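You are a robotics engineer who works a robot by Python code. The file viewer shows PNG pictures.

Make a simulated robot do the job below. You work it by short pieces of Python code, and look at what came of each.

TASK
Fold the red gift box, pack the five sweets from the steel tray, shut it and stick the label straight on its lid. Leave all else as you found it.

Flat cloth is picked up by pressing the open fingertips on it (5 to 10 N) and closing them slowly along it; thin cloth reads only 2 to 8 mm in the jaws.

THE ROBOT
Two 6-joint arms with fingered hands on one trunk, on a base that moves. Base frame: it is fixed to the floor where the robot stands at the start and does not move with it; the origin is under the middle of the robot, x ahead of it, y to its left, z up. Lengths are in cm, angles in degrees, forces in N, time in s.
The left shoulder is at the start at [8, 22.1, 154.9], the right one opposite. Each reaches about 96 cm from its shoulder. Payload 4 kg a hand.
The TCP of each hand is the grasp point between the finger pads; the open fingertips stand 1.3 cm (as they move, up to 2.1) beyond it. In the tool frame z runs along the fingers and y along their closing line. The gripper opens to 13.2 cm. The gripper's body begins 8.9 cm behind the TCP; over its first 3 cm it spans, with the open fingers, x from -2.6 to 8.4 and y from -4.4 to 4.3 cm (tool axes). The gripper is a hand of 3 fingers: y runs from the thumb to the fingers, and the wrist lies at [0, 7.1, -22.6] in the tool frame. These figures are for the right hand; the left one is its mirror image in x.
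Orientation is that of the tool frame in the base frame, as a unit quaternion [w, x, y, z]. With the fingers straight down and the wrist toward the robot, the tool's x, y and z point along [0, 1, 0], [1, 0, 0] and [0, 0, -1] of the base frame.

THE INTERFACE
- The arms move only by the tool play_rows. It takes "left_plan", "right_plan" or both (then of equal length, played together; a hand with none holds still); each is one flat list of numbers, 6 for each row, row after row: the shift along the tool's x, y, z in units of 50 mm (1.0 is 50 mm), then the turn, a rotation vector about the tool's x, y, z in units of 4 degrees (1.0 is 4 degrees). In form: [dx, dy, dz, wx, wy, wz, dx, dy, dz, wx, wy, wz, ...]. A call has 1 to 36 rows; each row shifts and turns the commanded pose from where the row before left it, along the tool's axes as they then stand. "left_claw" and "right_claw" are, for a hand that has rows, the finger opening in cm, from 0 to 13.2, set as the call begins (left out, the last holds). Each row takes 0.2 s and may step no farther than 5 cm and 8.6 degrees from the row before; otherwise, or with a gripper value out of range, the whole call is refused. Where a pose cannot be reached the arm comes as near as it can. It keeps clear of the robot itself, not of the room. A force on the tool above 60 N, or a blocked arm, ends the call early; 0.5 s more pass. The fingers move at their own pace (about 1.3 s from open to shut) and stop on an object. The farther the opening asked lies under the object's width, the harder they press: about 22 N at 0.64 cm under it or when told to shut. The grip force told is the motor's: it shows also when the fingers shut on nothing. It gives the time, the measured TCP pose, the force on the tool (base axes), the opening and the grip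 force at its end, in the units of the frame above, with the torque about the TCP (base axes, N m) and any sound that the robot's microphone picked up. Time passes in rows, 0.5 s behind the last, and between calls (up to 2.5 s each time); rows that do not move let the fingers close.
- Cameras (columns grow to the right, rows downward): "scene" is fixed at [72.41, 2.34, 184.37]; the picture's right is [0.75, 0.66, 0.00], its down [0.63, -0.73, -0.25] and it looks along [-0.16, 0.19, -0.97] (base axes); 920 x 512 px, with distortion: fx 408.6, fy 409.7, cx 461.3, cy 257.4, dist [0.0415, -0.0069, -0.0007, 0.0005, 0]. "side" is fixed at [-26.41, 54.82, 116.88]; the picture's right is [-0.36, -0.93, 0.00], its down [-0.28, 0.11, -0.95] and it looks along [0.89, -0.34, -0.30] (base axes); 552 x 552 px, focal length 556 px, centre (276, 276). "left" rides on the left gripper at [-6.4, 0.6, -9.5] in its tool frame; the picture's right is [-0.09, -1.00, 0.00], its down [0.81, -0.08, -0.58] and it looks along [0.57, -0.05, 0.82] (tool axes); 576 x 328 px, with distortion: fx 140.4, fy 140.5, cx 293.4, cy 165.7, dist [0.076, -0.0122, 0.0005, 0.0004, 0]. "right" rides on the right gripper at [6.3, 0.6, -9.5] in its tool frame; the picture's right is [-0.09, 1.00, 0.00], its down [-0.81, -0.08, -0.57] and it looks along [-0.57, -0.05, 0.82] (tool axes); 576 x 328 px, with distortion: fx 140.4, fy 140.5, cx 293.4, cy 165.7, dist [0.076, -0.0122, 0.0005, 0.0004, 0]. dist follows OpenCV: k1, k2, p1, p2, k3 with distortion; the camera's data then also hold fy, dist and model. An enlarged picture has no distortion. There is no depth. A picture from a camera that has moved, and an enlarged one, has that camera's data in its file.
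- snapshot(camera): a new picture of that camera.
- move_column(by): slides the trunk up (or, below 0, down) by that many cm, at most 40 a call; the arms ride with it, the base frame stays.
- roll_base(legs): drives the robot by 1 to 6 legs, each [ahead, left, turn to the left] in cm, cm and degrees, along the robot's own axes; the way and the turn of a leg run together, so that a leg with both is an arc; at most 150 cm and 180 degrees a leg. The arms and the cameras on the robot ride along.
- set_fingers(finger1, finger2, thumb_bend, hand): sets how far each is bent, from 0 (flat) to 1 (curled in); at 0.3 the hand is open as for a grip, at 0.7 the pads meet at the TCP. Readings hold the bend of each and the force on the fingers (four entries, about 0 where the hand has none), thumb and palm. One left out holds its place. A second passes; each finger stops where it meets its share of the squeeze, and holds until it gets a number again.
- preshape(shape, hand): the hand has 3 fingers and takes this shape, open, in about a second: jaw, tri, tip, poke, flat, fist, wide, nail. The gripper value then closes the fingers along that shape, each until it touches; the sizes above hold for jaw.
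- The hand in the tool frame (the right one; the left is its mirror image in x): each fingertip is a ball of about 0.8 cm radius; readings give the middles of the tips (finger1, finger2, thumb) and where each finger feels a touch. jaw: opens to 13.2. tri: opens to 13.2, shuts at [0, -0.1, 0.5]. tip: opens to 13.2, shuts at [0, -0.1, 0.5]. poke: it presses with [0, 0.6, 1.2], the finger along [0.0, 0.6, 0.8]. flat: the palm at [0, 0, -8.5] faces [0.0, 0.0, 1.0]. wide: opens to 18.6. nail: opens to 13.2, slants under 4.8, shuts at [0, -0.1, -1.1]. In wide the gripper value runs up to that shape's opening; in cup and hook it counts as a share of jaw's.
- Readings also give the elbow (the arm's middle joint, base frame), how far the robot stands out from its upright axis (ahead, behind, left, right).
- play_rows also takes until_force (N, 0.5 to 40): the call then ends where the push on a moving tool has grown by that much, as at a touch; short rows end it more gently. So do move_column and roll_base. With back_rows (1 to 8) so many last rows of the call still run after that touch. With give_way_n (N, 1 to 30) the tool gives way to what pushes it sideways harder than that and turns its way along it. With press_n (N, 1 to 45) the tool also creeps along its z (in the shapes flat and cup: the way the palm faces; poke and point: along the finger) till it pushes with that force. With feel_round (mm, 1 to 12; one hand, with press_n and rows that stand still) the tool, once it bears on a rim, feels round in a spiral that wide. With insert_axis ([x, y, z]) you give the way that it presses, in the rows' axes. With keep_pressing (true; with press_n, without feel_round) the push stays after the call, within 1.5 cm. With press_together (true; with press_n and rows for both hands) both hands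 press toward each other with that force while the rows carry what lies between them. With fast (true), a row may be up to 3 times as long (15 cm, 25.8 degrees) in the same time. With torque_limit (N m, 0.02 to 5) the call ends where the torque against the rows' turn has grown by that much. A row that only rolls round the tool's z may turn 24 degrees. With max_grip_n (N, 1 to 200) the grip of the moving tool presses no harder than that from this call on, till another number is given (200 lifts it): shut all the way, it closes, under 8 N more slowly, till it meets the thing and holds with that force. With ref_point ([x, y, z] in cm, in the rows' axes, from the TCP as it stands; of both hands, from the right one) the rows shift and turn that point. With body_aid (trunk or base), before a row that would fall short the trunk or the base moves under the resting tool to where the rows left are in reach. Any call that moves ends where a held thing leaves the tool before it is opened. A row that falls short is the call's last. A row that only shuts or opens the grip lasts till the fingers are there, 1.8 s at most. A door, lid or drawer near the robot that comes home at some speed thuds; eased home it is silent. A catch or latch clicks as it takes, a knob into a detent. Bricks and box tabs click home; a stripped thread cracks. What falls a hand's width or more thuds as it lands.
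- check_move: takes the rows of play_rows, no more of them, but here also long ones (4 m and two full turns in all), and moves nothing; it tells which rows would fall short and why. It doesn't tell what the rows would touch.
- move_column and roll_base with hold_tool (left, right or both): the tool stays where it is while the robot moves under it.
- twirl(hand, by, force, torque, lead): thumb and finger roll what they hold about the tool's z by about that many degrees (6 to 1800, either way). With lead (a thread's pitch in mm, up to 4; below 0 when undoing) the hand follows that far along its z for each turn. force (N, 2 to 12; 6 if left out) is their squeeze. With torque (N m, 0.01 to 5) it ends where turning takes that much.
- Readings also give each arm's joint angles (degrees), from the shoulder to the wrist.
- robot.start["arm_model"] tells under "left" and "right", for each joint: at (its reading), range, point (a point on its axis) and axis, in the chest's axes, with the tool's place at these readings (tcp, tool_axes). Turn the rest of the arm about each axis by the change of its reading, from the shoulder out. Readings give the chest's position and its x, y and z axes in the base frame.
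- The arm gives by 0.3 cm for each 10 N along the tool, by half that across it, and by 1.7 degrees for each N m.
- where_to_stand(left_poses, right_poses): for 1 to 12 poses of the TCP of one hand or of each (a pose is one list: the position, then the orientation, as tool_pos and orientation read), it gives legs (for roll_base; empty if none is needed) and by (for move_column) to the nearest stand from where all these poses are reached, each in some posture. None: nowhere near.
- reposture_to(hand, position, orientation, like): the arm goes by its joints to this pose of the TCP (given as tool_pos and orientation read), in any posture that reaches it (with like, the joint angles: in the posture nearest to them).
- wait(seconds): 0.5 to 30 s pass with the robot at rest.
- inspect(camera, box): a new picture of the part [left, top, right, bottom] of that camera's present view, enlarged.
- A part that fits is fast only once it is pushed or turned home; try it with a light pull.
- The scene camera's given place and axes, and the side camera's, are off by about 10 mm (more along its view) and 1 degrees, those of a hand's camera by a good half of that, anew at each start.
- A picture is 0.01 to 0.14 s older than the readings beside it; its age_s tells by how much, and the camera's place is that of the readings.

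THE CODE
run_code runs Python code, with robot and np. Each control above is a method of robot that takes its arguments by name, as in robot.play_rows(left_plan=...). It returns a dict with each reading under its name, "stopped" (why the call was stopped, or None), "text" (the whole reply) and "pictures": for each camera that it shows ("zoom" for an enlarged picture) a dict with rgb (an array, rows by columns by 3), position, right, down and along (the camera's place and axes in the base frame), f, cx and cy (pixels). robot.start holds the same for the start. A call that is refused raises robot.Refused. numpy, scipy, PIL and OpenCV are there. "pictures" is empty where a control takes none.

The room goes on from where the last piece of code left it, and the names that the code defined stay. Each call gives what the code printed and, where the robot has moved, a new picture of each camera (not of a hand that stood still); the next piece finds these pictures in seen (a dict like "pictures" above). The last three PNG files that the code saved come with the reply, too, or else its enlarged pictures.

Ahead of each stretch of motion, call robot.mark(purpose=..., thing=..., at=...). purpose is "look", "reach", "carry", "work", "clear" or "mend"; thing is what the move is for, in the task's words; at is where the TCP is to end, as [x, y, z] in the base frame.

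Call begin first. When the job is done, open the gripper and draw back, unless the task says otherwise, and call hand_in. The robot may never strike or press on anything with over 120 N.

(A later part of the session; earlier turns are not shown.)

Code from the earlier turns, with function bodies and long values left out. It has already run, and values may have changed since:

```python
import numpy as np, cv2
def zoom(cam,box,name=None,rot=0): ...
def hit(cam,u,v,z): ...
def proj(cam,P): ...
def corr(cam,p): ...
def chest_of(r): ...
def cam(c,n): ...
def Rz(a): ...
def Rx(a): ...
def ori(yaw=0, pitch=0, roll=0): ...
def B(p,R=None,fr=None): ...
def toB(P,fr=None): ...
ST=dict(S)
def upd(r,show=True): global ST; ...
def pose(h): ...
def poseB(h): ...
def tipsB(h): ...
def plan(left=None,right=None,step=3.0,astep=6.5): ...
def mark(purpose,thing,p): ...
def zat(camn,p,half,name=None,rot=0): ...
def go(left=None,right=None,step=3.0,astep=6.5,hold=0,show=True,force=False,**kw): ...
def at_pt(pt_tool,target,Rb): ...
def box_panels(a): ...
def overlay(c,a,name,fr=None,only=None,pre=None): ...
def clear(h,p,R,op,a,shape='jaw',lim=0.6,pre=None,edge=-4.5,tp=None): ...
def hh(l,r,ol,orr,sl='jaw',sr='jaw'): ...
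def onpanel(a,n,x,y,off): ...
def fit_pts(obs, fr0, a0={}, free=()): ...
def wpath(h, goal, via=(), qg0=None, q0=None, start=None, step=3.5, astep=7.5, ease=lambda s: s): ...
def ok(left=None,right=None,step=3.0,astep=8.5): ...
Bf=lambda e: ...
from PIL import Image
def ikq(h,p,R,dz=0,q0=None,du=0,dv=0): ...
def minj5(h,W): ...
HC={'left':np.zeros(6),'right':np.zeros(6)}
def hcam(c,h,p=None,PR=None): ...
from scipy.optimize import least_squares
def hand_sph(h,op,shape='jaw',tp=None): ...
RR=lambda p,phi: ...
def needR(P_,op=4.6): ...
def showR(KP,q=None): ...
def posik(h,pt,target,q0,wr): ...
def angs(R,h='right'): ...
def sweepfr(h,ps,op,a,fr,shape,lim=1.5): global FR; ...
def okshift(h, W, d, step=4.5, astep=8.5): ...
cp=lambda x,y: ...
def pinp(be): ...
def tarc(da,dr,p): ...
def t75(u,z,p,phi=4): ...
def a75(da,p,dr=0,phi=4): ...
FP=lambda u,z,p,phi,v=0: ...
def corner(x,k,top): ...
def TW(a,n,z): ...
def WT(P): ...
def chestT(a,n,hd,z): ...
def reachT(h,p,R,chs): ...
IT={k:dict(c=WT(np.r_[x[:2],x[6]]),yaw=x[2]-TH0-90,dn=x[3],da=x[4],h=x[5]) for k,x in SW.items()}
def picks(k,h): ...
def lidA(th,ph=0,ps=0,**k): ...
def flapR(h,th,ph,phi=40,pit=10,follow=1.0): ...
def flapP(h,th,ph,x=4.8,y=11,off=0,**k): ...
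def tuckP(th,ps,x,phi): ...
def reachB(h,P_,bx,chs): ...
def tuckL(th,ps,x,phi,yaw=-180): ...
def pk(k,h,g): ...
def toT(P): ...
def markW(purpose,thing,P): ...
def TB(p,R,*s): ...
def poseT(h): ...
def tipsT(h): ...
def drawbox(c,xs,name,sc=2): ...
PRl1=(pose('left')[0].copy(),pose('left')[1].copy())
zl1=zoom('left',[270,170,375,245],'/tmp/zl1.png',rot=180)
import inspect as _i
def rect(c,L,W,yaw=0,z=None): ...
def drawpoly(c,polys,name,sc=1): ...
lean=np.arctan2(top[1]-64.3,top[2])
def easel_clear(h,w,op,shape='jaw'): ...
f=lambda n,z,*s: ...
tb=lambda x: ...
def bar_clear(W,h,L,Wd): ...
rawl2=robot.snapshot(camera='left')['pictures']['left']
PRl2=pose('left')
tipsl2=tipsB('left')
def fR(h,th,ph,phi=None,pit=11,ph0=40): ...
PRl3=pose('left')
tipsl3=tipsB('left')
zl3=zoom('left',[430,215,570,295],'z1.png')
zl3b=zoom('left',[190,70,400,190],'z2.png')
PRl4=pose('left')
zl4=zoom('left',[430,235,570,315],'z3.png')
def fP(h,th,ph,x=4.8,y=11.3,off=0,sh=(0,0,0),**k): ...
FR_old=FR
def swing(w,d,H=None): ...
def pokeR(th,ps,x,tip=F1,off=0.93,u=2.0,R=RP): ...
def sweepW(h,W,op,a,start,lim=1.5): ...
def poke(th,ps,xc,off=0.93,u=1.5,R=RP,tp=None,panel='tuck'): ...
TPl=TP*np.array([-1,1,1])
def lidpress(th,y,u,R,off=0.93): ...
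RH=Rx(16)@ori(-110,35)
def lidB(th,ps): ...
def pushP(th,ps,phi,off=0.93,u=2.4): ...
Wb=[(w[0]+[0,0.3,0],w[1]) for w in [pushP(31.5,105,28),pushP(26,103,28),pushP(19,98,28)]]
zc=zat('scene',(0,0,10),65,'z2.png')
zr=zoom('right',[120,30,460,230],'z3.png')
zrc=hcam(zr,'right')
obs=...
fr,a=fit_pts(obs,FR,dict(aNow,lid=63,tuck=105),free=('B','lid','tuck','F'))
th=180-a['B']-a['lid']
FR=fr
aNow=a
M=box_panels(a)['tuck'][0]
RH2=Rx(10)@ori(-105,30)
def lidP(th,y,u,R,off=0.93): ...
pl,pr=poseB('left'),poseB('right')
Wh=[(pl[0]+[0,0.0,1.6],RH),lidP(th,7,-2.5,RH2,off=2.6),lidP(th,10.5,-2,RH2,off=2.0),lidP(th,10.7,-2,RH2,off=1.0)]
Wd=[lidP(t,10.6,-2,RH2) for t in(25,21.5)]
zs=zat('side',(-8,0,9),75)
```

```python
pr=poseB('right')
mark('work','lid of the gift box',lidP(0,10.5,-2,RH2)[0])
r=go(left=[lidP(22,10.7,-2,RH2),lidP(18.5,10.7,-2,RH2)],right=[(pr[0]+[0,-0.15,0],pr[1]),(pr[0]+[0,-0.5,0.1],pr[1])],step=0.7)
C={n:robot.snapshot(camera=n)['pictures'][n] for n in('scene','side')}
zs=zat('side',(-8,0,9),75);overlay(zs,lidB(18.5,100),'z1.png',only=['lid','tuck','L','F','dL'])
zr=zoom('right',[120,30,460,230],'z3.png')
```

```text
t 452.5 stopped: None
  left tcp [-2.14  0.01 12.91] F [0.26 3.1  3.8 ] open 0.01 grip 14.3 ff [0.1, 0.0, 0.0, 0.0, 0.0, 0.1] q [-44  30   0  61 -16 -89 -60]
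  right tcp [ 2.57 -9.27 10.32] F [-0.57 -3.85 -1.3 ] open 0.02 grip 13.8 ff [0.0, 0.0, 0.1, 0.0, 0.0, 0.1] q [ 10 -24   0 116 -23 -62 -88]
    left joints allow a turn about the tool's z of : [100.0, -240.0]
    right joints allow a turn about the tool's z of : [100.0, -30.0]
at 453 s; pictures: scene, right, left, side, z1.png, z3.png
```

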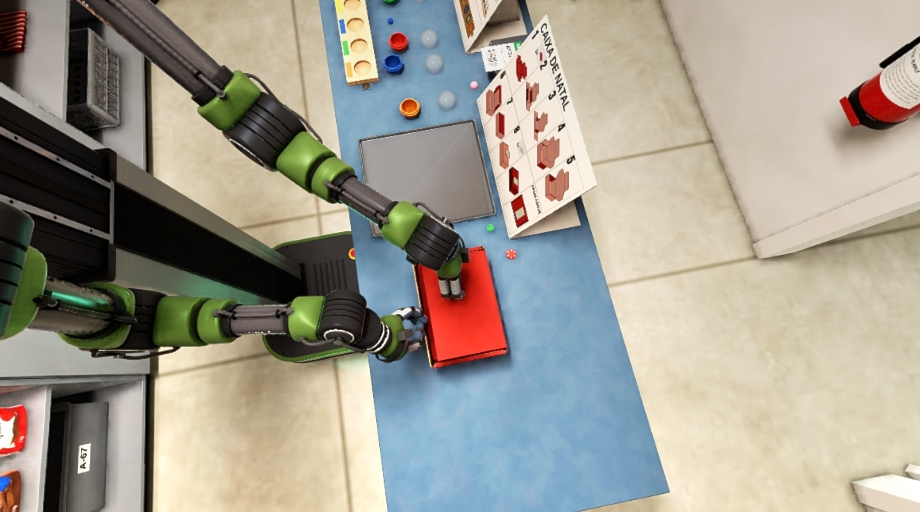

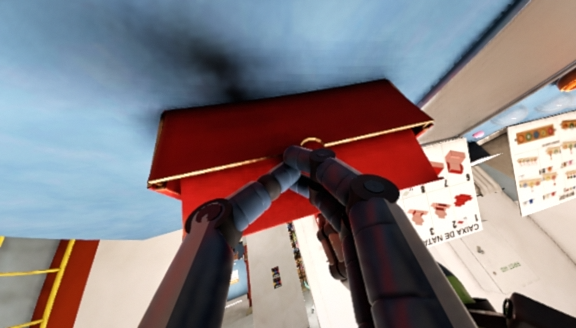

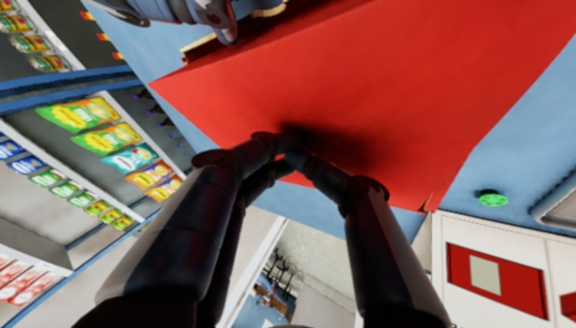

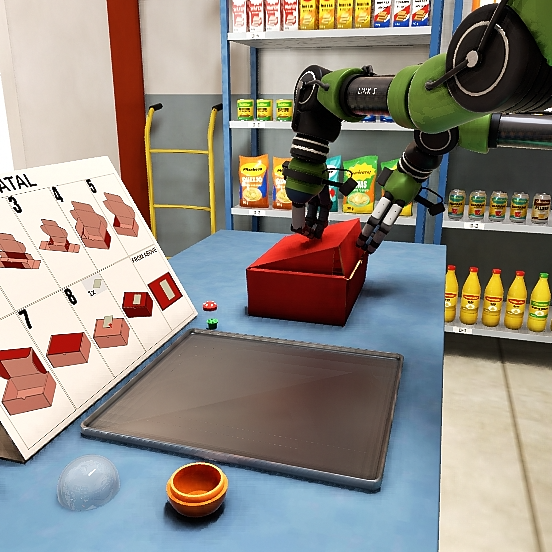

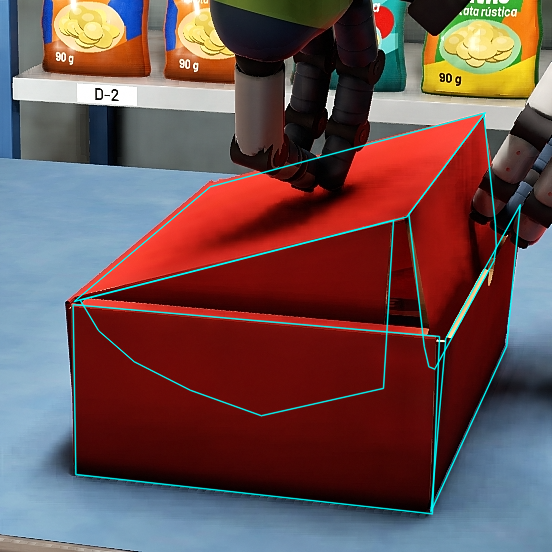

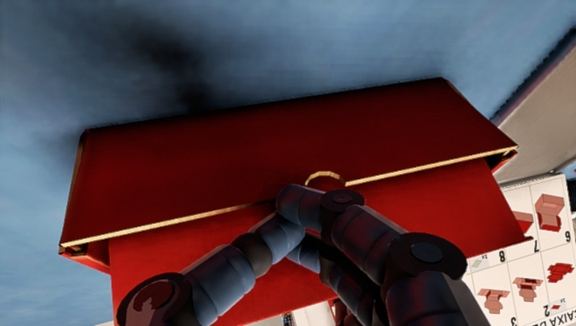

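```python
pr=poseB('right')
Wr=[(pr[0]+[0.6,-1.0,0.6],Rx(24)@ori(90,15),0.7),((8,-10.5,14),Rx(18)@ori(90,15)),((18,-6,18),Rx(10)@ori(90,15))]
Wl=[lidP(17,10.7,-2,RH2)+(0.15,),lidP(12,10.7,-2,RH2)+(0.6,),lidP(7,10.7,-2,RH2)+(0.7,),lidP(3,10.7,-2,RH2)+(0.6,)]
ps=plan(left=Wl,right=Wr,step=3)
print(len(ps['left']),[ (np.round(toB(a[0])[2],1),np.round(toB(b[0]),1).tolist()) for a,b in zip(ps['left'],ps['right'])],ok(left=Wl,right=Wr))
r=go(left=Wl,right=Wr,step=3)
if not r['stopped']:
    r=go(left=[lidP(-4,10.7,-2,RH2)],step=0.35,until_force=7)
print(tipsB('left'))
C={n:robot.snapshot(camera=n)['pictures'][n] for n in('scene','side')}
zs=zat('side',(-8,0,6),75,'z1.png');zc=zat('scene',(0,0,8),65,'z2.png')
```

```text
8 [(np.float64(12.8), [2.9, -9.8, 10.6]), (np.float64(12.7), [3.2, -10.3, 10.9]), (np.float64(12.2), [5.6, -10.4, 12.5]), (np.float64(11.8), [8.0, -10.5, 14.0]), (np.float64(11.3), [10.5, -9.4, 15.0]), (np.float64(10.9), [13.0, -8.2, 16.0]), (np.float64(10.5), [15.5, -7.1, 17.0]), (np.float64(10.1), [18.0, -6.0, 18.0])] (True, 'every row is in reach')
t 455.4 stopped: None
  left tcp [-2.03 -0.88 10.2 ] F [0.09 1.84 2.9 ] open 0.01 grip 14.4 ff [0.0, 0.0, 0.0, 0.1, 0.0, 0.0] q [-45  29   0  58 -16 -85 -58]
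  right tcp [18.06 -6.11 18.08] F [0.4  0.31 0.9 ] open 0.02 grip 14.5 ff [0.0, 0.1, 0.0, 0.1, 0.0, 0.0] q [  31    1    0  111  -16  -90 -121]
    left joints allow a turn about the tool's z of : [100.0, -250.0]
    right joints allow a turn about the tool's z of : [40.0, -50.0]
t 457.0 stopped: stopped in row 4 (left hand): the force on the tool changed by as much as was asked; the commanded pose now lies on the row's line, as far along as the tool got
  left tcp [-2.17 -0.94  9.41] F [ 0.36 -1.12  2.1 ] open 0.01 grip 14.2 ff [0.0, 0.1, 0.0, 0.0, 0.0, 0.0] q [-45  29   0  57 -16 -84 -58]
  right tcp [18.08 -6.07 18.04] F [ 0.68  0.27 -0.4 ] open 0.02 grip 14.0 ff [0.0, 0.0, 0.0, 0.0, 0.0, 0.1] q [  31    1    0  111  -16  -90 -121]
    left joints allow a turn about the tool's z of : [100.0, -240.0]
    stopped in row 4 (left hand) : the force on the tool changed by as much as was asked; the commanded pose now lies on the row's line, as far along as the tool got
[[-1.94 -2.28  8.92]
 [-1.37  0.16  9.4 ]
 [-2.21 -0.88  9.06]]
at 457 s; pictures: scene, right, left, side, z1.png, z2.png
```

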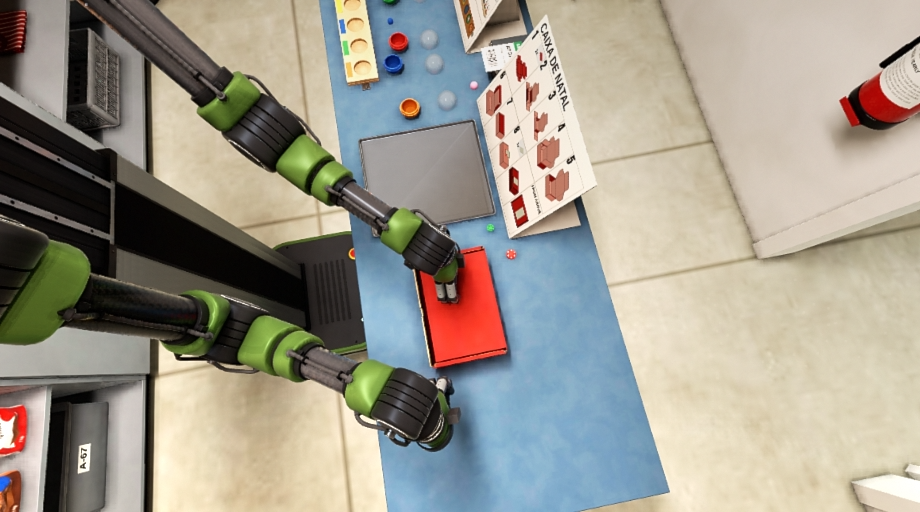

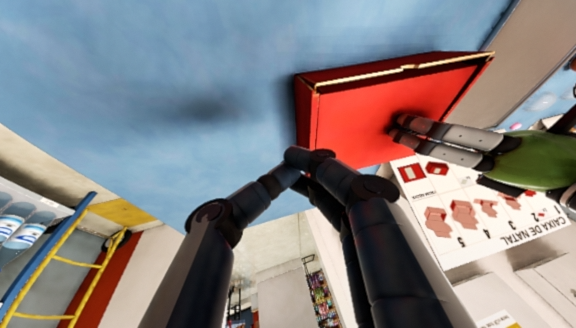

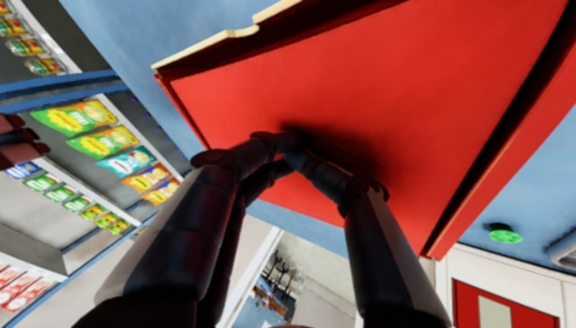

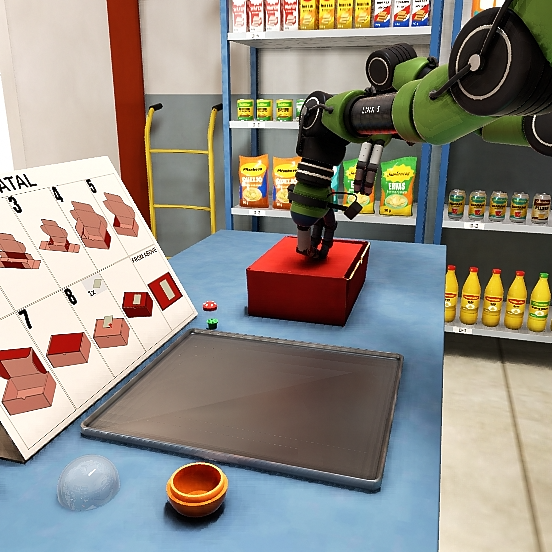

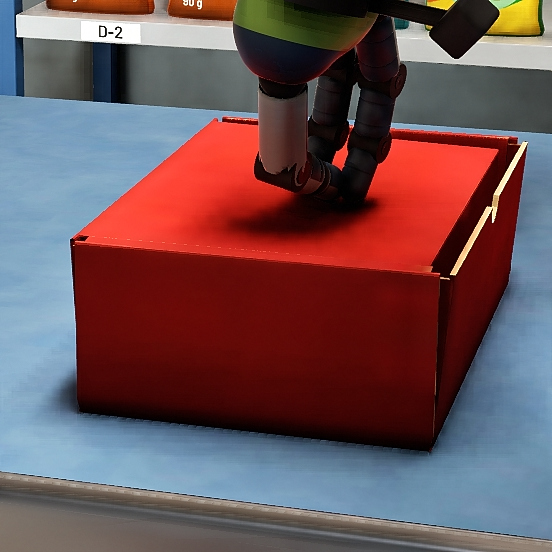

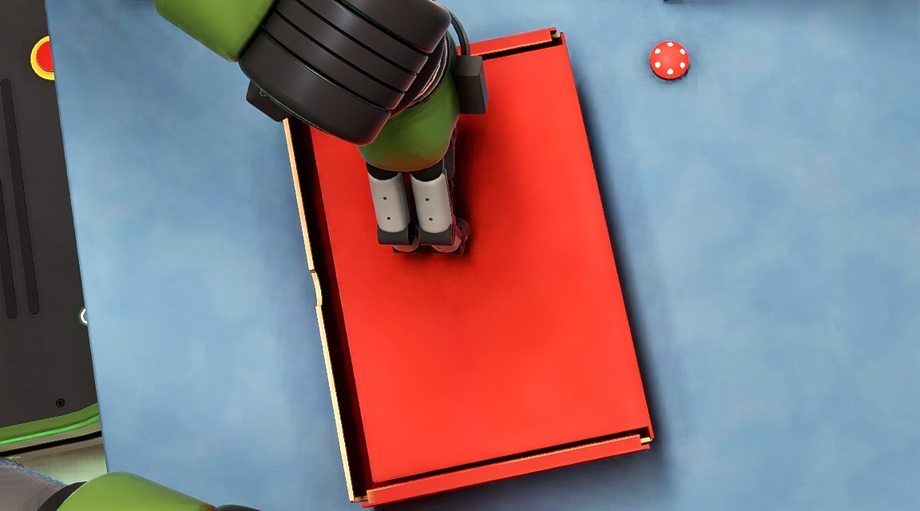

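```python
def crop(c,box,name,sc=5):
    x0,y0,x1,y1=box;im=cv2.resize(c['rgb'][y0:y1,x0:x1],None,fx=sc,fy=sc,interpolation=cv2.INTER_CUBIC);Image.fromarray(im).save(name)
crop(rawl2,(230,60,430,245),'z1.png',5)
ls2=zoom('scene',[470,25,550,90],'z2.png')
Image.fromarray(cv2.resize(zl1['rgb'],None,fx=2,fy=2,interpolation=cv2.INTER_CUBIC)).save('z3.png')
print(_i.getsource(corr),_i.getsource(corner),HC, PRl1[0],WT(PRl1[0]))
```

```text
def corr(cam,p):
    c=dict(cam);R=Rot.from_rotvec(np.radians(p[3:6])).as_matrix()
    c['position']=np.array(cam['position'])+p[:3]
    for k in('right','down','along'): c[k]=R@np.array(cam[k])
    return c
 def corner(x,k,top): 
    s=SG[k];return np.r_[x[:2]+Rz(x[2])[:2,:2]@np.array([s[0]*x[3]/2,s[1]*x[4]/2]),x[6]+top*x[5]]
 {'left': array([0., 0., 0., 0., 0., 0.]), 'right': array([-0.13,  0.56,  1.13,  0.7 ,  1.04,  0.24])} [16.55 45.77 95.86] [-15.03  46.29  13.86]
at 457 s; pictures: z1.png, z2.png, z3.png
```

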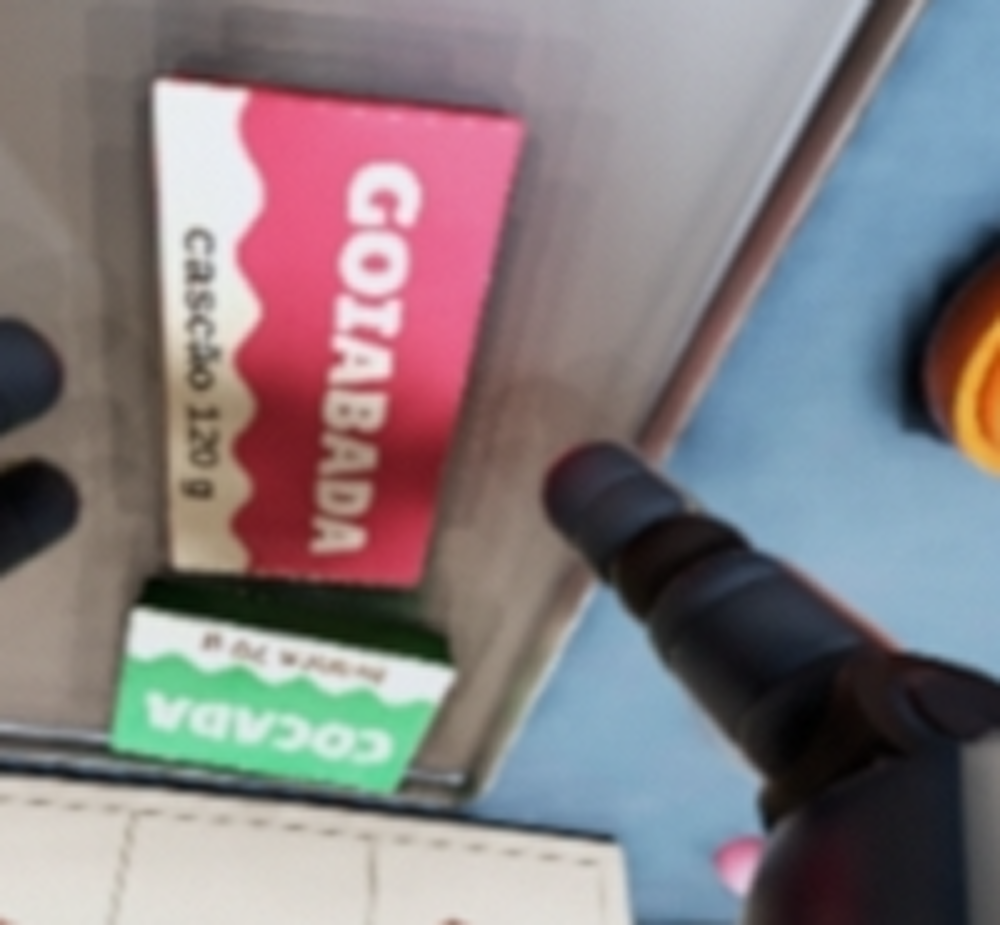

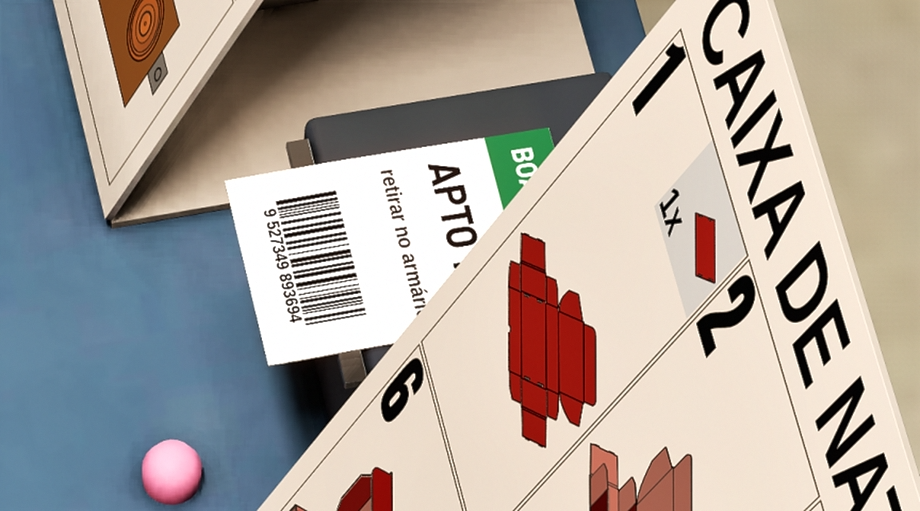

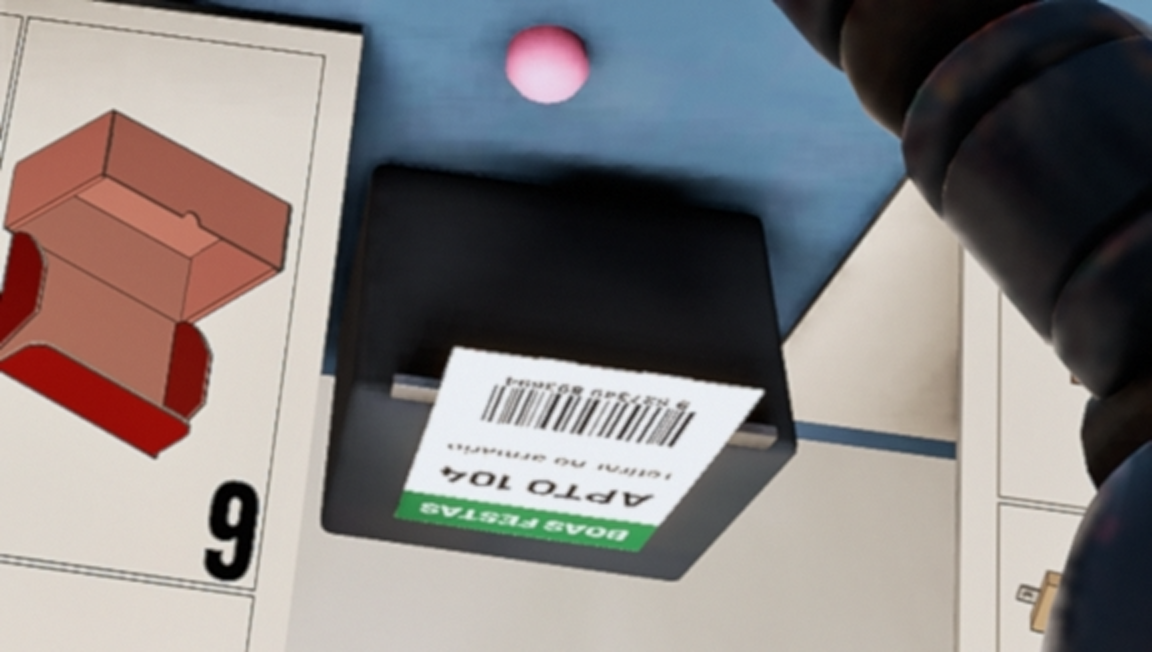

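```python
def itc(k,sa,sn):
    it=IT[k];return TW(*(it['c']+Rz(it['yaw'])@np.array([sa*it['da']/2,sn*it['dn']/2,it['h']])))
cp=lambda x,y:((x+0.5)/5-0.5+230,(y+0.5)/5-0.5+60)
h2=lambda x,y:((x+0.5)/2-0.5,(y+0.5)/2-0.5)
known=[(rawl2,PRl2,itc('goiabada',1,-1),cp(152,80)),(rawl2,PRl2,itc('goiabada',-1,-1),cp(524,121)),(rawl2,PRl2,itc('goiabada',-1,1),cp(418,588)),(rawl2,PRl2,itc('goiabada',1,1),cp(173,567)),
 (rawl2,PRl2,itc('cocada',1,-1),cp(131,606)),(rawl2,PRl2,itc('cocada',-1,-1),cp(457,668)),(rawl2,PRl2,itc('cocada',-1,1),cp(393,793)),(rawl2,PRl2,itc('cocada',1,1),cp(110,747)),
 (zl3b,PRl3,itc('cocada',1,-1),(159,91)),(zl3b,PRl3,itc('cocada',-1,-1),(423,114)),(zl3b,PRl3,itc('cocada',-1,1),(386,252)),(zl3b,PRl3,itc('cocada',1,1),(172,237))]
known+=[(rawl2,PRl2,B(tipsl2[2],fr=FR_old),cp(596,494)),(zl3b,PRl3,B(tipsl3[0],fr=FR_old),(72,170)),(zl3b,PRl3,B(tipsl3[1],fr=FR_old),(86,241)),(zl3b,PRl3,B(tipsl3[2],fr=FR_old),(478,243))]
lsc=cam(ls2,'scene')
def labc(x,sa,far): return TW(*(np.array(x[:3])+Rz(x[3])@np.array([sa*x[4]/2,far*x[5],far*x[6]])))
def res(x):
    p=x[:6];L=x[6:13];ball=TW(*x[13:16]);o=[]
    def add(c,X,px,w=1): o.extend(w*(proj(c,X)[0]-np.array(px))/c['f']*np.linalg.norm(X-c['position']))
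    for c,PR,X,px in known: add(hcam(c,'left',p,PR),X,px)
    c1=hcam(zl1,'left',p,PRl1)
    for sa,far,px in((1,0,(453,346)),(-1,0,(765,390)),(-1,1,(640,552)),(1,1,(392,517))): add(c1,labc(L,sa,far),h2(*px))
    add(c1,ball,h2(547,64));add(lsc,ball,(171,470))
    add(hcam(zl3,'left',p,PRl3),labc(L,-1,0),(451,152));add(hcam(zl4,'left',p,PRl4),labc(L,1,0),(288,260))
    for sa,far,px in((-1,0,(225,180)),(1,0,(269,366)),(-1,1,(548,127))): add(lsc,labc(L,sa,far),px)
    o.extend(p[:3]*0.05);o.extend(p[3:]*0.05);o.append(L[6]*0.3)
    return np.array(o)
s=least_squares(res,np.r_[np.zeros(6),-22.7,67,8,0,7.4,11,0,-22,62,1],loss='soft_l1',f_scale=0.15)
print(s.x[:6],'\nlabel',s.x[6:13],'\nball',s.x[13:],'\nres',np.round(s.fun,2))
```

```text
[ 0.79 -0.2   0.03  0.05 -0.27 -0.29] 
label [-23.08  67.29   7.53  -0.74   7.64  11.28   0.16] 
ball [-21.09  64.39   0.59] 
res [ 0.03  0.05 -0.09  0.04 -0.09 -0.04 -0.    0.04  0.13  0.09  0.01  0.11  0.    0.05  0.11  0.06  0.04 -0.07  0.08  0.03 -0.05  0.07  0.01  0.02  0.07  0.06
 -0.04 -0.21 -0.05 -0.08 -0.06 -0.11 -0.01 -0.02 -0.08 -0.02 -0.08 -0.02  0.04 -0.02 -0.02 -0.02  0.   -0.02  0.07  0.01 -0.02 -0.05  0.06 -0.02  0.03 -0.02
 -0.01 -0.05  0.04 -0.01  0.    0.   -0.01 -0.01  0.05]
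at 457 s; pictures: none, as the robot has not moved
```

```python
HC['left']=s.x[:6];LB=s.x[6:13].copy()
c1=hcam(zl1,'left',None,PRl1)
print('easel foot L',WT(hit(c1,*h2(363,30),82)),'disp front',WT(hit(c1,*h2(372,165),82)),WT(hit(c1,*h2(762,215),82)))
print('bar',WT(hit(lsc,287,141,82+7.5)),WT(hit(lsc,346,388,82+7.5)),WT(hit(lsc,307,139,82+7.5)),'easel2 foot',WT(hit(lsc,108,222,82)))
cs=cam(C['scene'],'scene')
for nm,px,zz in(('dome1',(447,99),1.5),('dome2',(434,63),1.5),('dome3',(429,39),1.5),('orange',(409,107),3),('blue',(393,63),3),('red',(398,41),3),('board corner',(378,80),3),('board corner2',(347,84),3)): print(nm,WT(hit(cs,*px,82+zz)))
ch=chest_of(ST)
for yaw,q0s in((-180,([0,10,0,70,0,-40,-150],[0,10,0,70,60,-30,-150],[0,10,0,70,0,30,-150])),(0,([0,10,0,70,0,-40,0],[0,10,0,70,60,-30,0],[0,10,0,70,0,30,0]))):
  for phi in(55,65,72,80):
    R_=Rx(phi)@ori(yaw,0)
    w=TB(*at_pt(np.array([0,0,0.45]),(-23.08,68.4,7.6),R_));wb=at_pt(np.array([0,0,0.45]),(0,-3.5,12.3),R_)
    print(yaw,phi,'label',[ikq('left',*w,q0=q) for q in q0s[::2]],'\n      box',[ikq('left',*wb,q0=[-60]+q[1:4]+[-60,-80,q[6]+(90 if yaw==-180 else 100)]) for q in q0s[:1]])
```

```text
easel foot L [-16.14  64.7    0.  ] disp front [-17.04  71.     0.  ] [-29.08  70.9    0.  ]
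bar [-28.08  69.73   7.5 ] [-17.91  69.59   7.5 ] [-28.03  70.42   7.5 ] easel2 foot [-32.42  64.34   0.  ]
dome1 [-17.49  55.9    1.5 ]
dome2 [-29.82  54.39   1.5 ]
dome3 [-38.13  54.39   1.5 ]
orange [-15.96  44.96   3.  ]
blue [-30.79  42.8    3.  ]
red [-37.79  45.36   3.  ]
board corner [-26.1   37.79   3.  ]
board corner2 [-26.44  29.08   3.  ]
-180 55 label [([24, 23, 0, 34, -35, 44, -151], 21, np.float64(0.0)), ([24, 23, 0, 34, -35, 44, -151], 21, np.float64(0.0))] 
      box [([-70, 27, 0, 38, -103, -75, -62], 36, np.float64(0.0))]
-180 65 label [([24, 31, 0, 11, -25, 66, -163], 9, np.float64(2.6)), ([24, 42, 0, -11, -23, 76, -168], -13, np.float64(1.4))] 
      box [([-71, 38, 0, 9, -114, -87, -44], 7, np.float64(2.0))]
-180 72 label [([24, 35, 0, 1, -22, 79, -166], -1, np.float64(4.0)), ([24, 21, 0, 30, -23, 65, -160], 12, np.float64(3.7))] 
      box [([-72, 26, 0, 31, -120, -87, -52], 28, np.float64(3.3))]
-180 80 label [([24, 35, 0, -2, -19, 89, -167], -4, np.float64(6.6)), ([24, 22, 0, 25, -20, 76, -163], 9, np.float64(6.7))] 
      box [([-71, 24, 0, 31, -127, -93, -51], 22, np.float64(6.2))]
0 55 label [([20, 26, 0, 52, 6, -63, -22], 50, np.float64(0.0)), ([20, 26, 0, 52, 6, -63, -22], 50, np.float64(0.0))] 
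      box [([-62, 24, 0, 63, -13, -80, 64], 35, np.float64(0.0))]
0 65 label [([21, 22, 0, 53, 11, -52, -27], 51, np.float64(0.0)), ([21, 22, 0, 53, 11, -52, -27], 51, np.float64(0.0))] 
      box [([-65, 22, 0, 60, -24, -73, 70], 42, np.float64(0.0))]
0 72 label [([22, 20, 0, 51, 17, -43, -32], 49, np.float64(0.0)), ([22, 20, 0, 51, -163, 43, 148], 1, np.float64(0.0))] 
      box [([-67, 22, 0, 57, -32, -68, 76], 40, np.float64(0.0))]
0 80 label [([23, 20, 0, 46, 29, -32, -43], 44, np.float64(0.0)), ([23, 20, 0, 46, -151, 32, 137], 13, np.float64(0.0))] 
      box [([-69, 23, 0, 50, -42, -64, 85], 38, np.float64(0.0))]
at 457 s; pictures: none, as the robot has not moved
```

```python
RLb=Rz(-0.7)@Rx(77)@ori(0,0)
pc=np.array([-23.06,68.45,7.56])
gl=at_pt(np.array([0,0,0.45]),pc,RLb)
pre=TB(gl[0]-4.5*RLb[:,2]+[0,0,0.0],RLb)
pl=poseB('left');w1=(pl[0]+[-0.3,0,3.5],pl[1]);q1=ikq('left',*w1)[0]
W2,qg=wpath('left',pre,via=[(-14,-1,17),toB(TW(0,50,19)),toB(TW(-18,54,15)),toB(TW(-23,59.5,10.5))],q0=q1,start=w1,qg0=np.array([22,20,0,48,26,-35,-40.]),step=4.2,astep=8)
print(len(W2),qg,ok(left=[w1]+W2),minj5('left',[w1]+W2))
OB=[((-17.5,55.9,0),3.2),((-29.8,54.4,0),3.2),((-38.1,54.4,0),3.2),((-16,45,1.5),3.6),((-30.8,42.8,1.5),3.6),((-21.1,64.4,0.8),1.0)]
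def obs_clear(h,w,op):
    Sx,N=hand_sph(h,op);Wp=np.array([WT(B(x)) for x in Sx[:,:3]@w[1].T+np.array(w[0])]);o=[]
    for c,r_ in OB: o.append((np.linalg.norm(Wp-np.array(c),axis=1)-Sx[:,3]-r_).min())
    return round(min(o),1),round((Wp[:,2]-Sx[:,3]).min(),1)
def easel2(h,w,op):
    Sx,N=hand_sph(h,op);Wp=np.array([WT(B(x)) for x in Sx[:,:3]@w[1].T+np.array(w[0])])
    d=((64.2-Wp[:,1])*np.cos(lean)+Wp[:,2]*np.sin(lean));lat=np.minimum(np.maximum(0,-16.2-Wp[:,0]),np.maximum(0,Wp[:,0]+32.4))
    return round((np.hypot(np.maximum(d,0),lat)-Sx[:,3]).min(),1)
for w in [w1]+W2+[TB(*gl)]: print(WT(B(w[0])).round(1),obs_clear('left',w,3.2),easel2('left',w,3.2),clear('left',w[0],w[1],3.2,lidB(0,85),lim=2,edge=-30))
```

```text
19 [ 25.3   11.13   0.    62.62  23.28 -42.2  -39.07] (True, 'every row is in reach') (np.float64(42.2), np.float64(12.6), 21)
[38.8 46.9 12.9] (np.float64(45.1), np.float64(10.6)) 19.3 {}
[36.6 46.8 13.9] (np.float64(42.4), np.float64(11.5)) 19.7 {}
[33.2 46.7 15.3] (np.float64(38.9), np.float64(12.8)) 20.5 {}
[29.3 46.7 16.6] (np.float64(35.3), np.float64(14.0)) 21.1 {}
[25.8 46.8 17.2] (np.float64(32.2), np.float64(14.5)) 21.2 {}
[21.7 47.1 17.7] (np.float64(28.8), np.float64(14.9)) 21.3 {}
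[18.1 47.4 18.1] (np.float64(26.1), np.float64(15.2)) 21.2 {}
[13.9 47.9 18.4] (np.float64(23.1), np.float64(15.2)) 21.0 {}
[10.3 48.4 18.7] (np.float64(20.3), np.float64(15.2)) 20.8 {}
[ 6.2 49.  18.9] (np.float64(17.3), np.float64(15.0)) 20.4 {}
[ 2.6 49.5 19. ] (np.float64(15.0), np.float64(14.8)) 20.0 {}
[-1.5 50.2 19. ] (np.float64(12.6), np.float64(14.4)) 19.5 {}
[-5.3 50.6 18.6] (np.float64(10.4), np.float64(13.8)) 19.0 {}
[-9.2 51.  17.9] (np.float64(8.4), np.float64(12.9)) 18.4 {}
[-12.8  51.5  17. ] (np.float64(6.8), np.float64(11.8)) 17.4 {}
[-16.4  52.8  15.7] (np.float64(5.8), np.float64(10.4)) 15.7 {}
[-19.1  55.1  14.3] (np.float64(5.7), np.float64(8.7)) 13.4 {}
[-21.2  57.4  12.3] (np.float64(5.6), np.float64(6.7)) 11.2 {}
[-23.3  60.1  10.1] (np.float64(4.0), np.float64(4.6)) 9.5 {}
[-23.1  63.6   8.7] (np.float64(3.1), np.float64(3.2)) 6.7 {}
[-23.1  68.    7.7] (np.float64(1.7), np.float64(2.2)) 4.9 {}
at 457 s; pictures: scene, side
```

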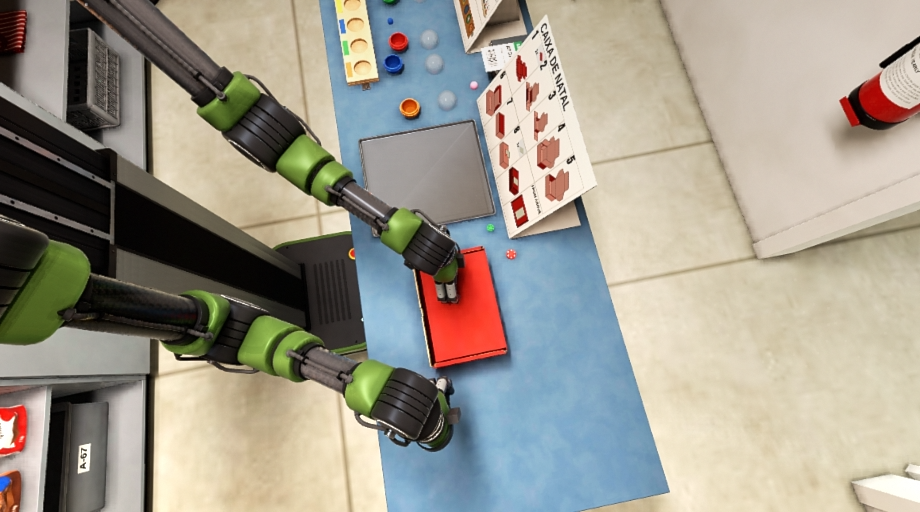

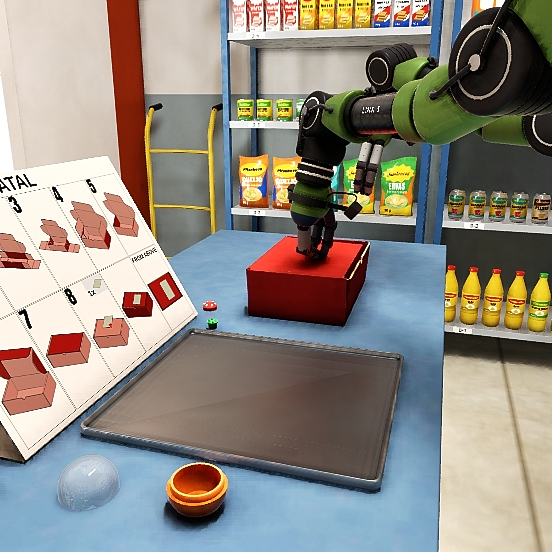

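```python
mark('reach','label',TB(*gl)[0])
r=go(left=[w1]+W2,left_claw=3.2)
print(poseT('left')[0],tipsT('left'))
C={n:robot.snapshot(camera=n)['pictures'][n] for n in('scene','side')}
zs=zat('side',(-8,0,6),75,'z1.png');zc=zat('scene',(0,0,8),65,'z2.png')
zl5=zoom('left',[150,60,450,230]);PRl5=pose('left');c5=hcam(zl5,'left')
lp=np.array([toB(labc(LB,*k)) for k in((-1,0),(1,0),(1,1),(-1,1),(-1,0))])
drawpoly(c5,[lp],'z3.png',2)
```

```text
t 463.6 stopped: None
  left tcp [-64.46  16.01   8.74] F [ 0.05  0.42 -1.  ] open 3.04 grip 0.0 ff [0.1, 0.0, 0.0, 0.0, 0.0, 0.0] q [ 26  10   0  64  24 -43 -39]
  right tcp [17.92 -6.14 18.19] F [-0.42  0.05 -0.6 ] open 0.02 grip 14.1 ff [0.0, 0.1, 0.0, 0.0, 0.1, 0.1] q [  31    1    0  111  -16  -90 -121]
    left joints allow a turn about the tool's z of : [60.0, -90.0]
[-23.21  63.61   8.74] [[-22.    64.58  10.91]
 [-24.46  64.61  11.02]
 [-23.25  63.41   6.23]]
at 464 s; pictures: scene, left, side, z1.png, z2.png, z3.png
```

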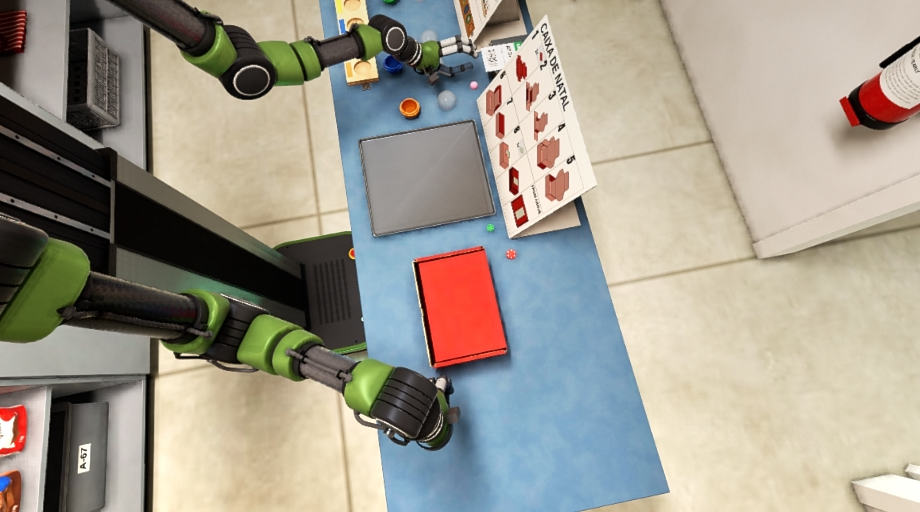

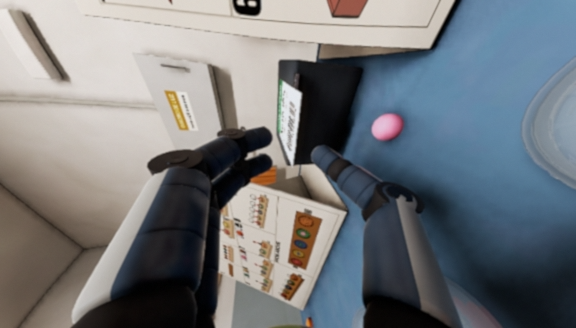

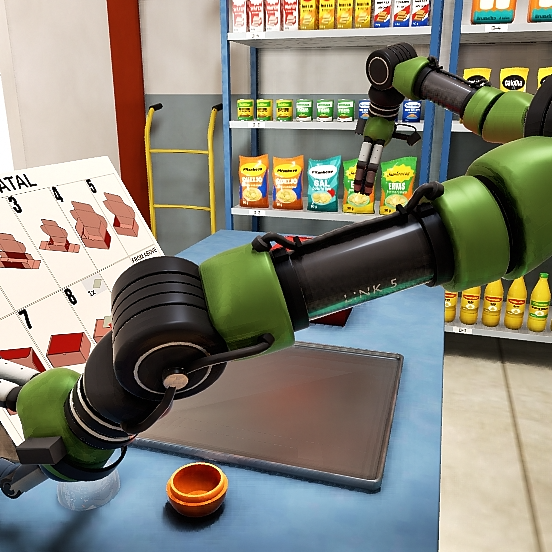

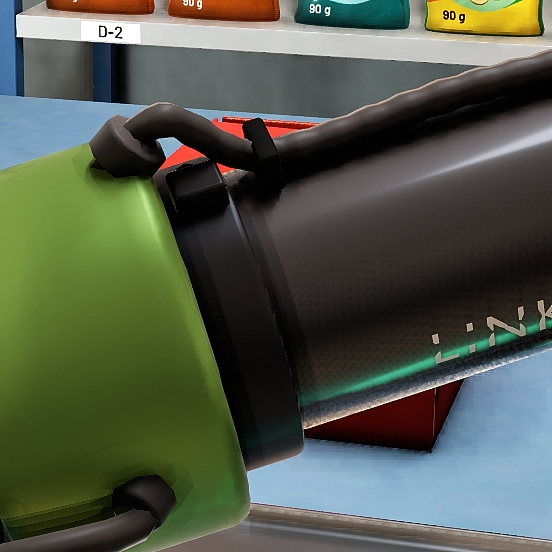

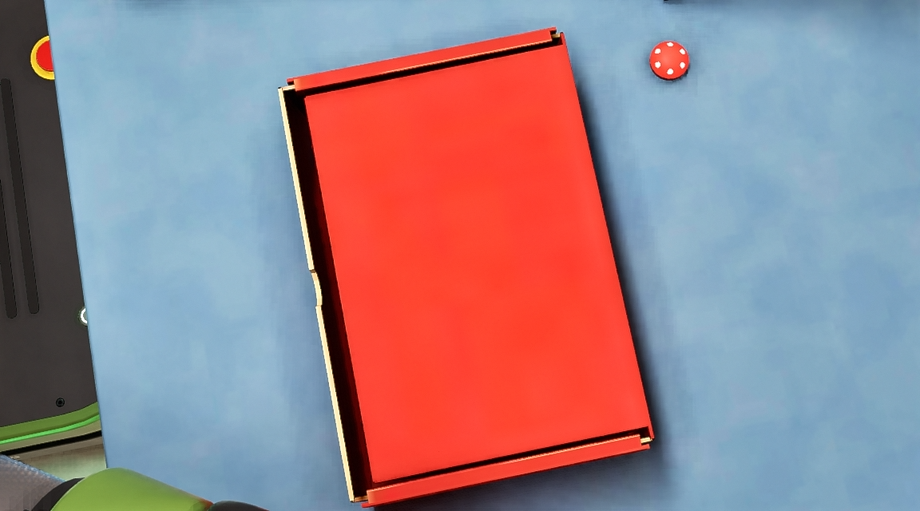

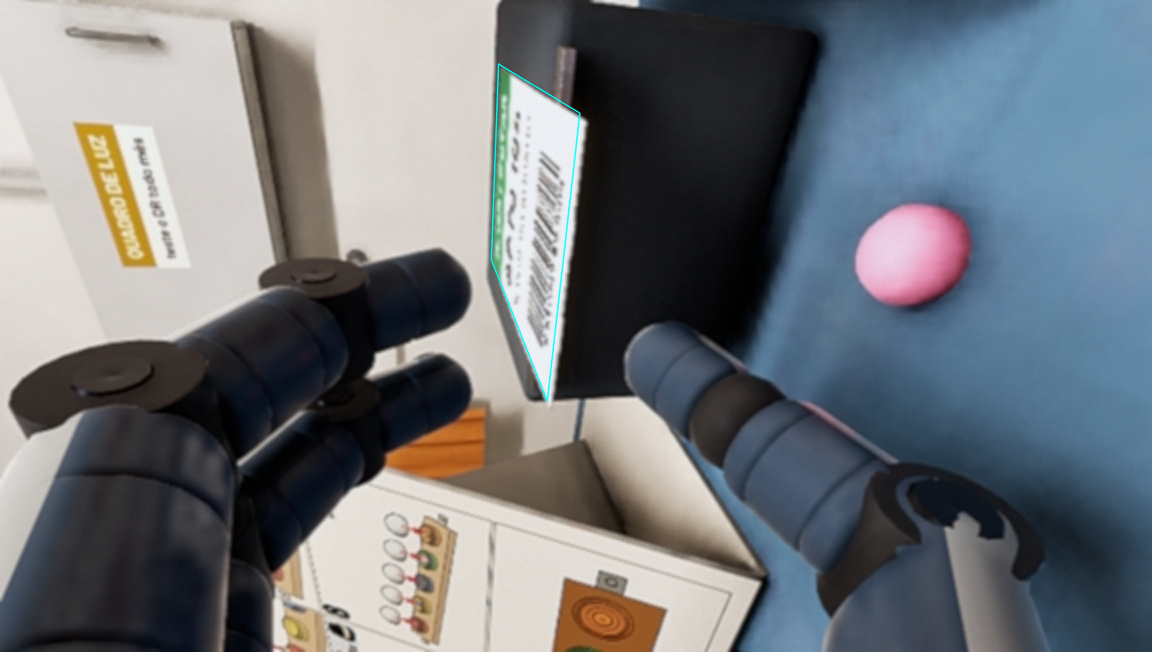

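```python
zcLid=zc
pc=np.array([-23.06,68.45,7.45]);gl=at_pt(np.array([0,0,0.45]),pc,RLb)
r=go(left=[TB(*gl)],step=1.5)
print(poseT('left')[0],tipsT('left'))
if not r['stopped']:
    r=robot.play_rows(left_plan=[0.]*6,left_claw=0,max_grip_n=12);upd(r)
print(poseT('left')[0],tipsT('left'))
zl6=zoom('left',[190,70,400,210],'z3.png')
zoom('scene',[460,20,550,90],'z2.png');
```

```text
t 465.1 stopped: None
  left tcp [-64.47  20.51   7.37] F [ 0.44 -1.55  0.4 ] open 3.04 grip 0.1 ff [0.0, 0.0, 0.1, 0.0, 0.0, 0.0] q [ 23  20   0  48  25 -36 -40]
  right tcp [17.9  -6.12 18.19] F [-0.04 -0.28 -0.5 ] open 0.02 grip 13.9 ff [0.1, 0.1, 0.1, 0.0, 0.0, 0.0] q [  31    1    0  111  -16  -90 -121]
    left joints allow a turn about the tool's z of : [40.0, -50.0]
[-23.23  68.1    7.37] [[-22.02  69.08   9.54]
 [-24.48  69.11   9.64]
 [-23.27  67.89   4.86]]
t 467.0 stopped: None
  left tcp [-64.43  20.64   7.5 ] F [-1.6   2.56  2.3 ] open 0.09 grip 11.8 ff [5.6, 5.2, 0.0, 0.0, 8.4, 0.1] q [ 23  20   0  48  25 -36 -40]
  right tcp [17.91 -6.11 18.17] F [ 0.44  0.09 -0.1 ] open 0.02 grip 13.9 ff [0.0, 0.0, 0.0, 0.0, 0.0, 0.0] q [  31    1    0  111  -16  -90 -121]
    left_mean force : [0.17, 0.56, 1.07]
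    left_touch : [[-1.21, 0.22, 0.57], [1.22, 0.16, 0.56], [-0.02, 0.02, 0.09]]
    right_mean force : [0.0, -0.09, -0.01]
    left joints allow a turn about the tool's z of : [40.0, -50.0]
[-23.2   68.24   7.5 ] [[-21.98  68.84   8.15]
 [-24.35  68.86   8.23]
 [-23.22  68.39   6.86]]
at 467 s; pictures: scene, left, side, z3.png, z2.png
```

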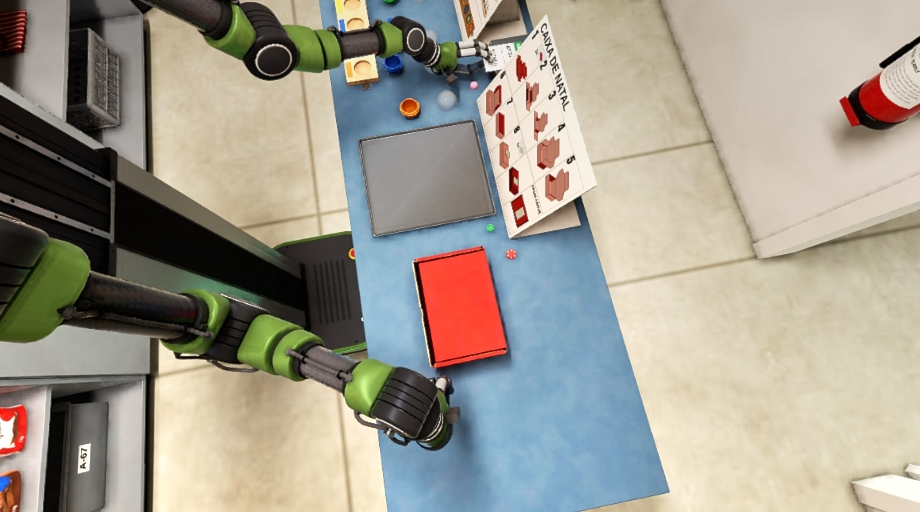

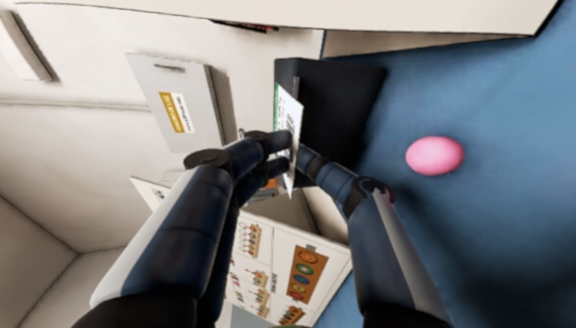

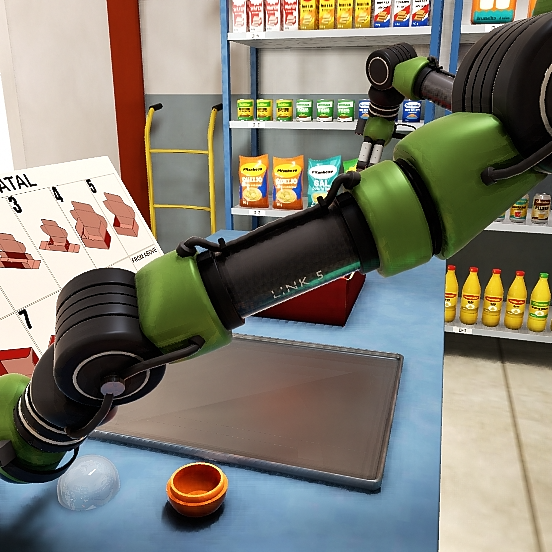

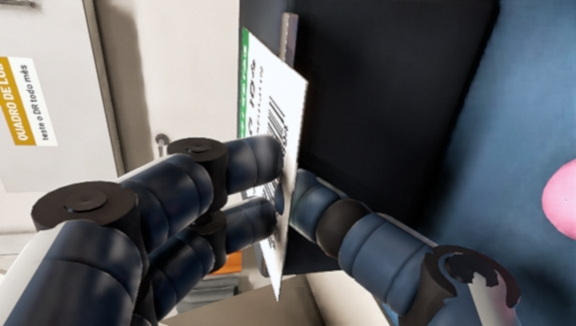

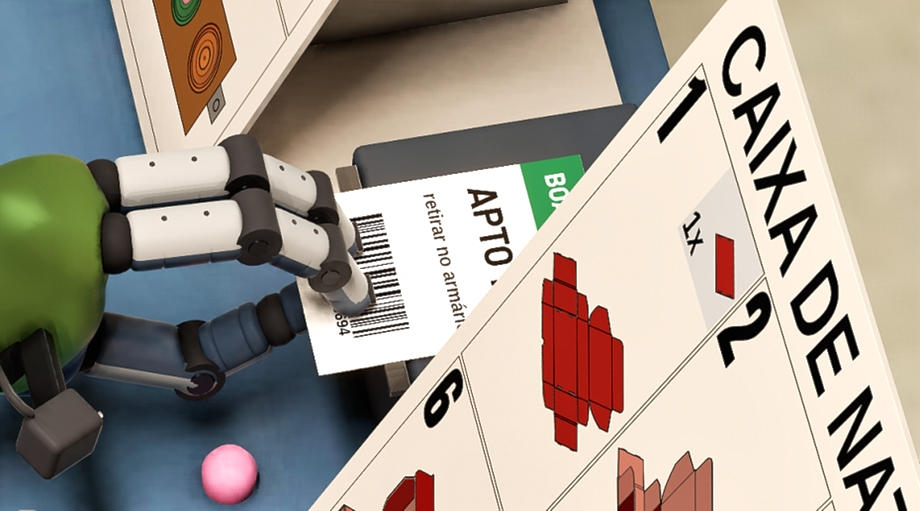

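```python
p,R=poseT('left')
w=TB(p+[0,-2.0,3.0],RLb)
mark('carry','label',(0,-4,12))
r=go(left=[w],step=0.6,until_force=10)
print(poseT('left')[0],tipsT('left'))
zl7=zoom('left',[190,50,400,210],'z3.png');PRl7=pose('left')
ls3=zoom('scene',[455,15,550,90],'z2.png');
```

```text
t 469.8 stopped: None
  left tcp [-64.29  18.57  10.44] F [ 0.01 -0.5   0.3 ] open 0.02 grip 11.9 ff [4.7, 4.6, 0.0, 0.0, 9.5, 0.0] q [ 24  13   0  63  21 -44 -36]
  right tcp [17.91 -6.11 18.18] F [ 0.56 -0.07  0.9 ] open 0.02 grip 14.5 ff [0.1, 0.0, 0.0, 0.1, 0.1, 0.1] q [  31    1    0  111  -16  -90 -121]
    left_touch : [[-1.24, 0.18, 0.44], [1.23, 0.11, 0.38], [0.09, 0.06, 0.4]]
    left joints allow a turn about the tool's z of : [120.0, -90.0]
[-23.05  66.16  10.44] [[-21.83  66.8   11.05]
 [-24.26  66.83  10.96]
 [-23.09  66.14   9.86]]
at 470 s; pictures: scene, left, side, z3.png, z2.png
```

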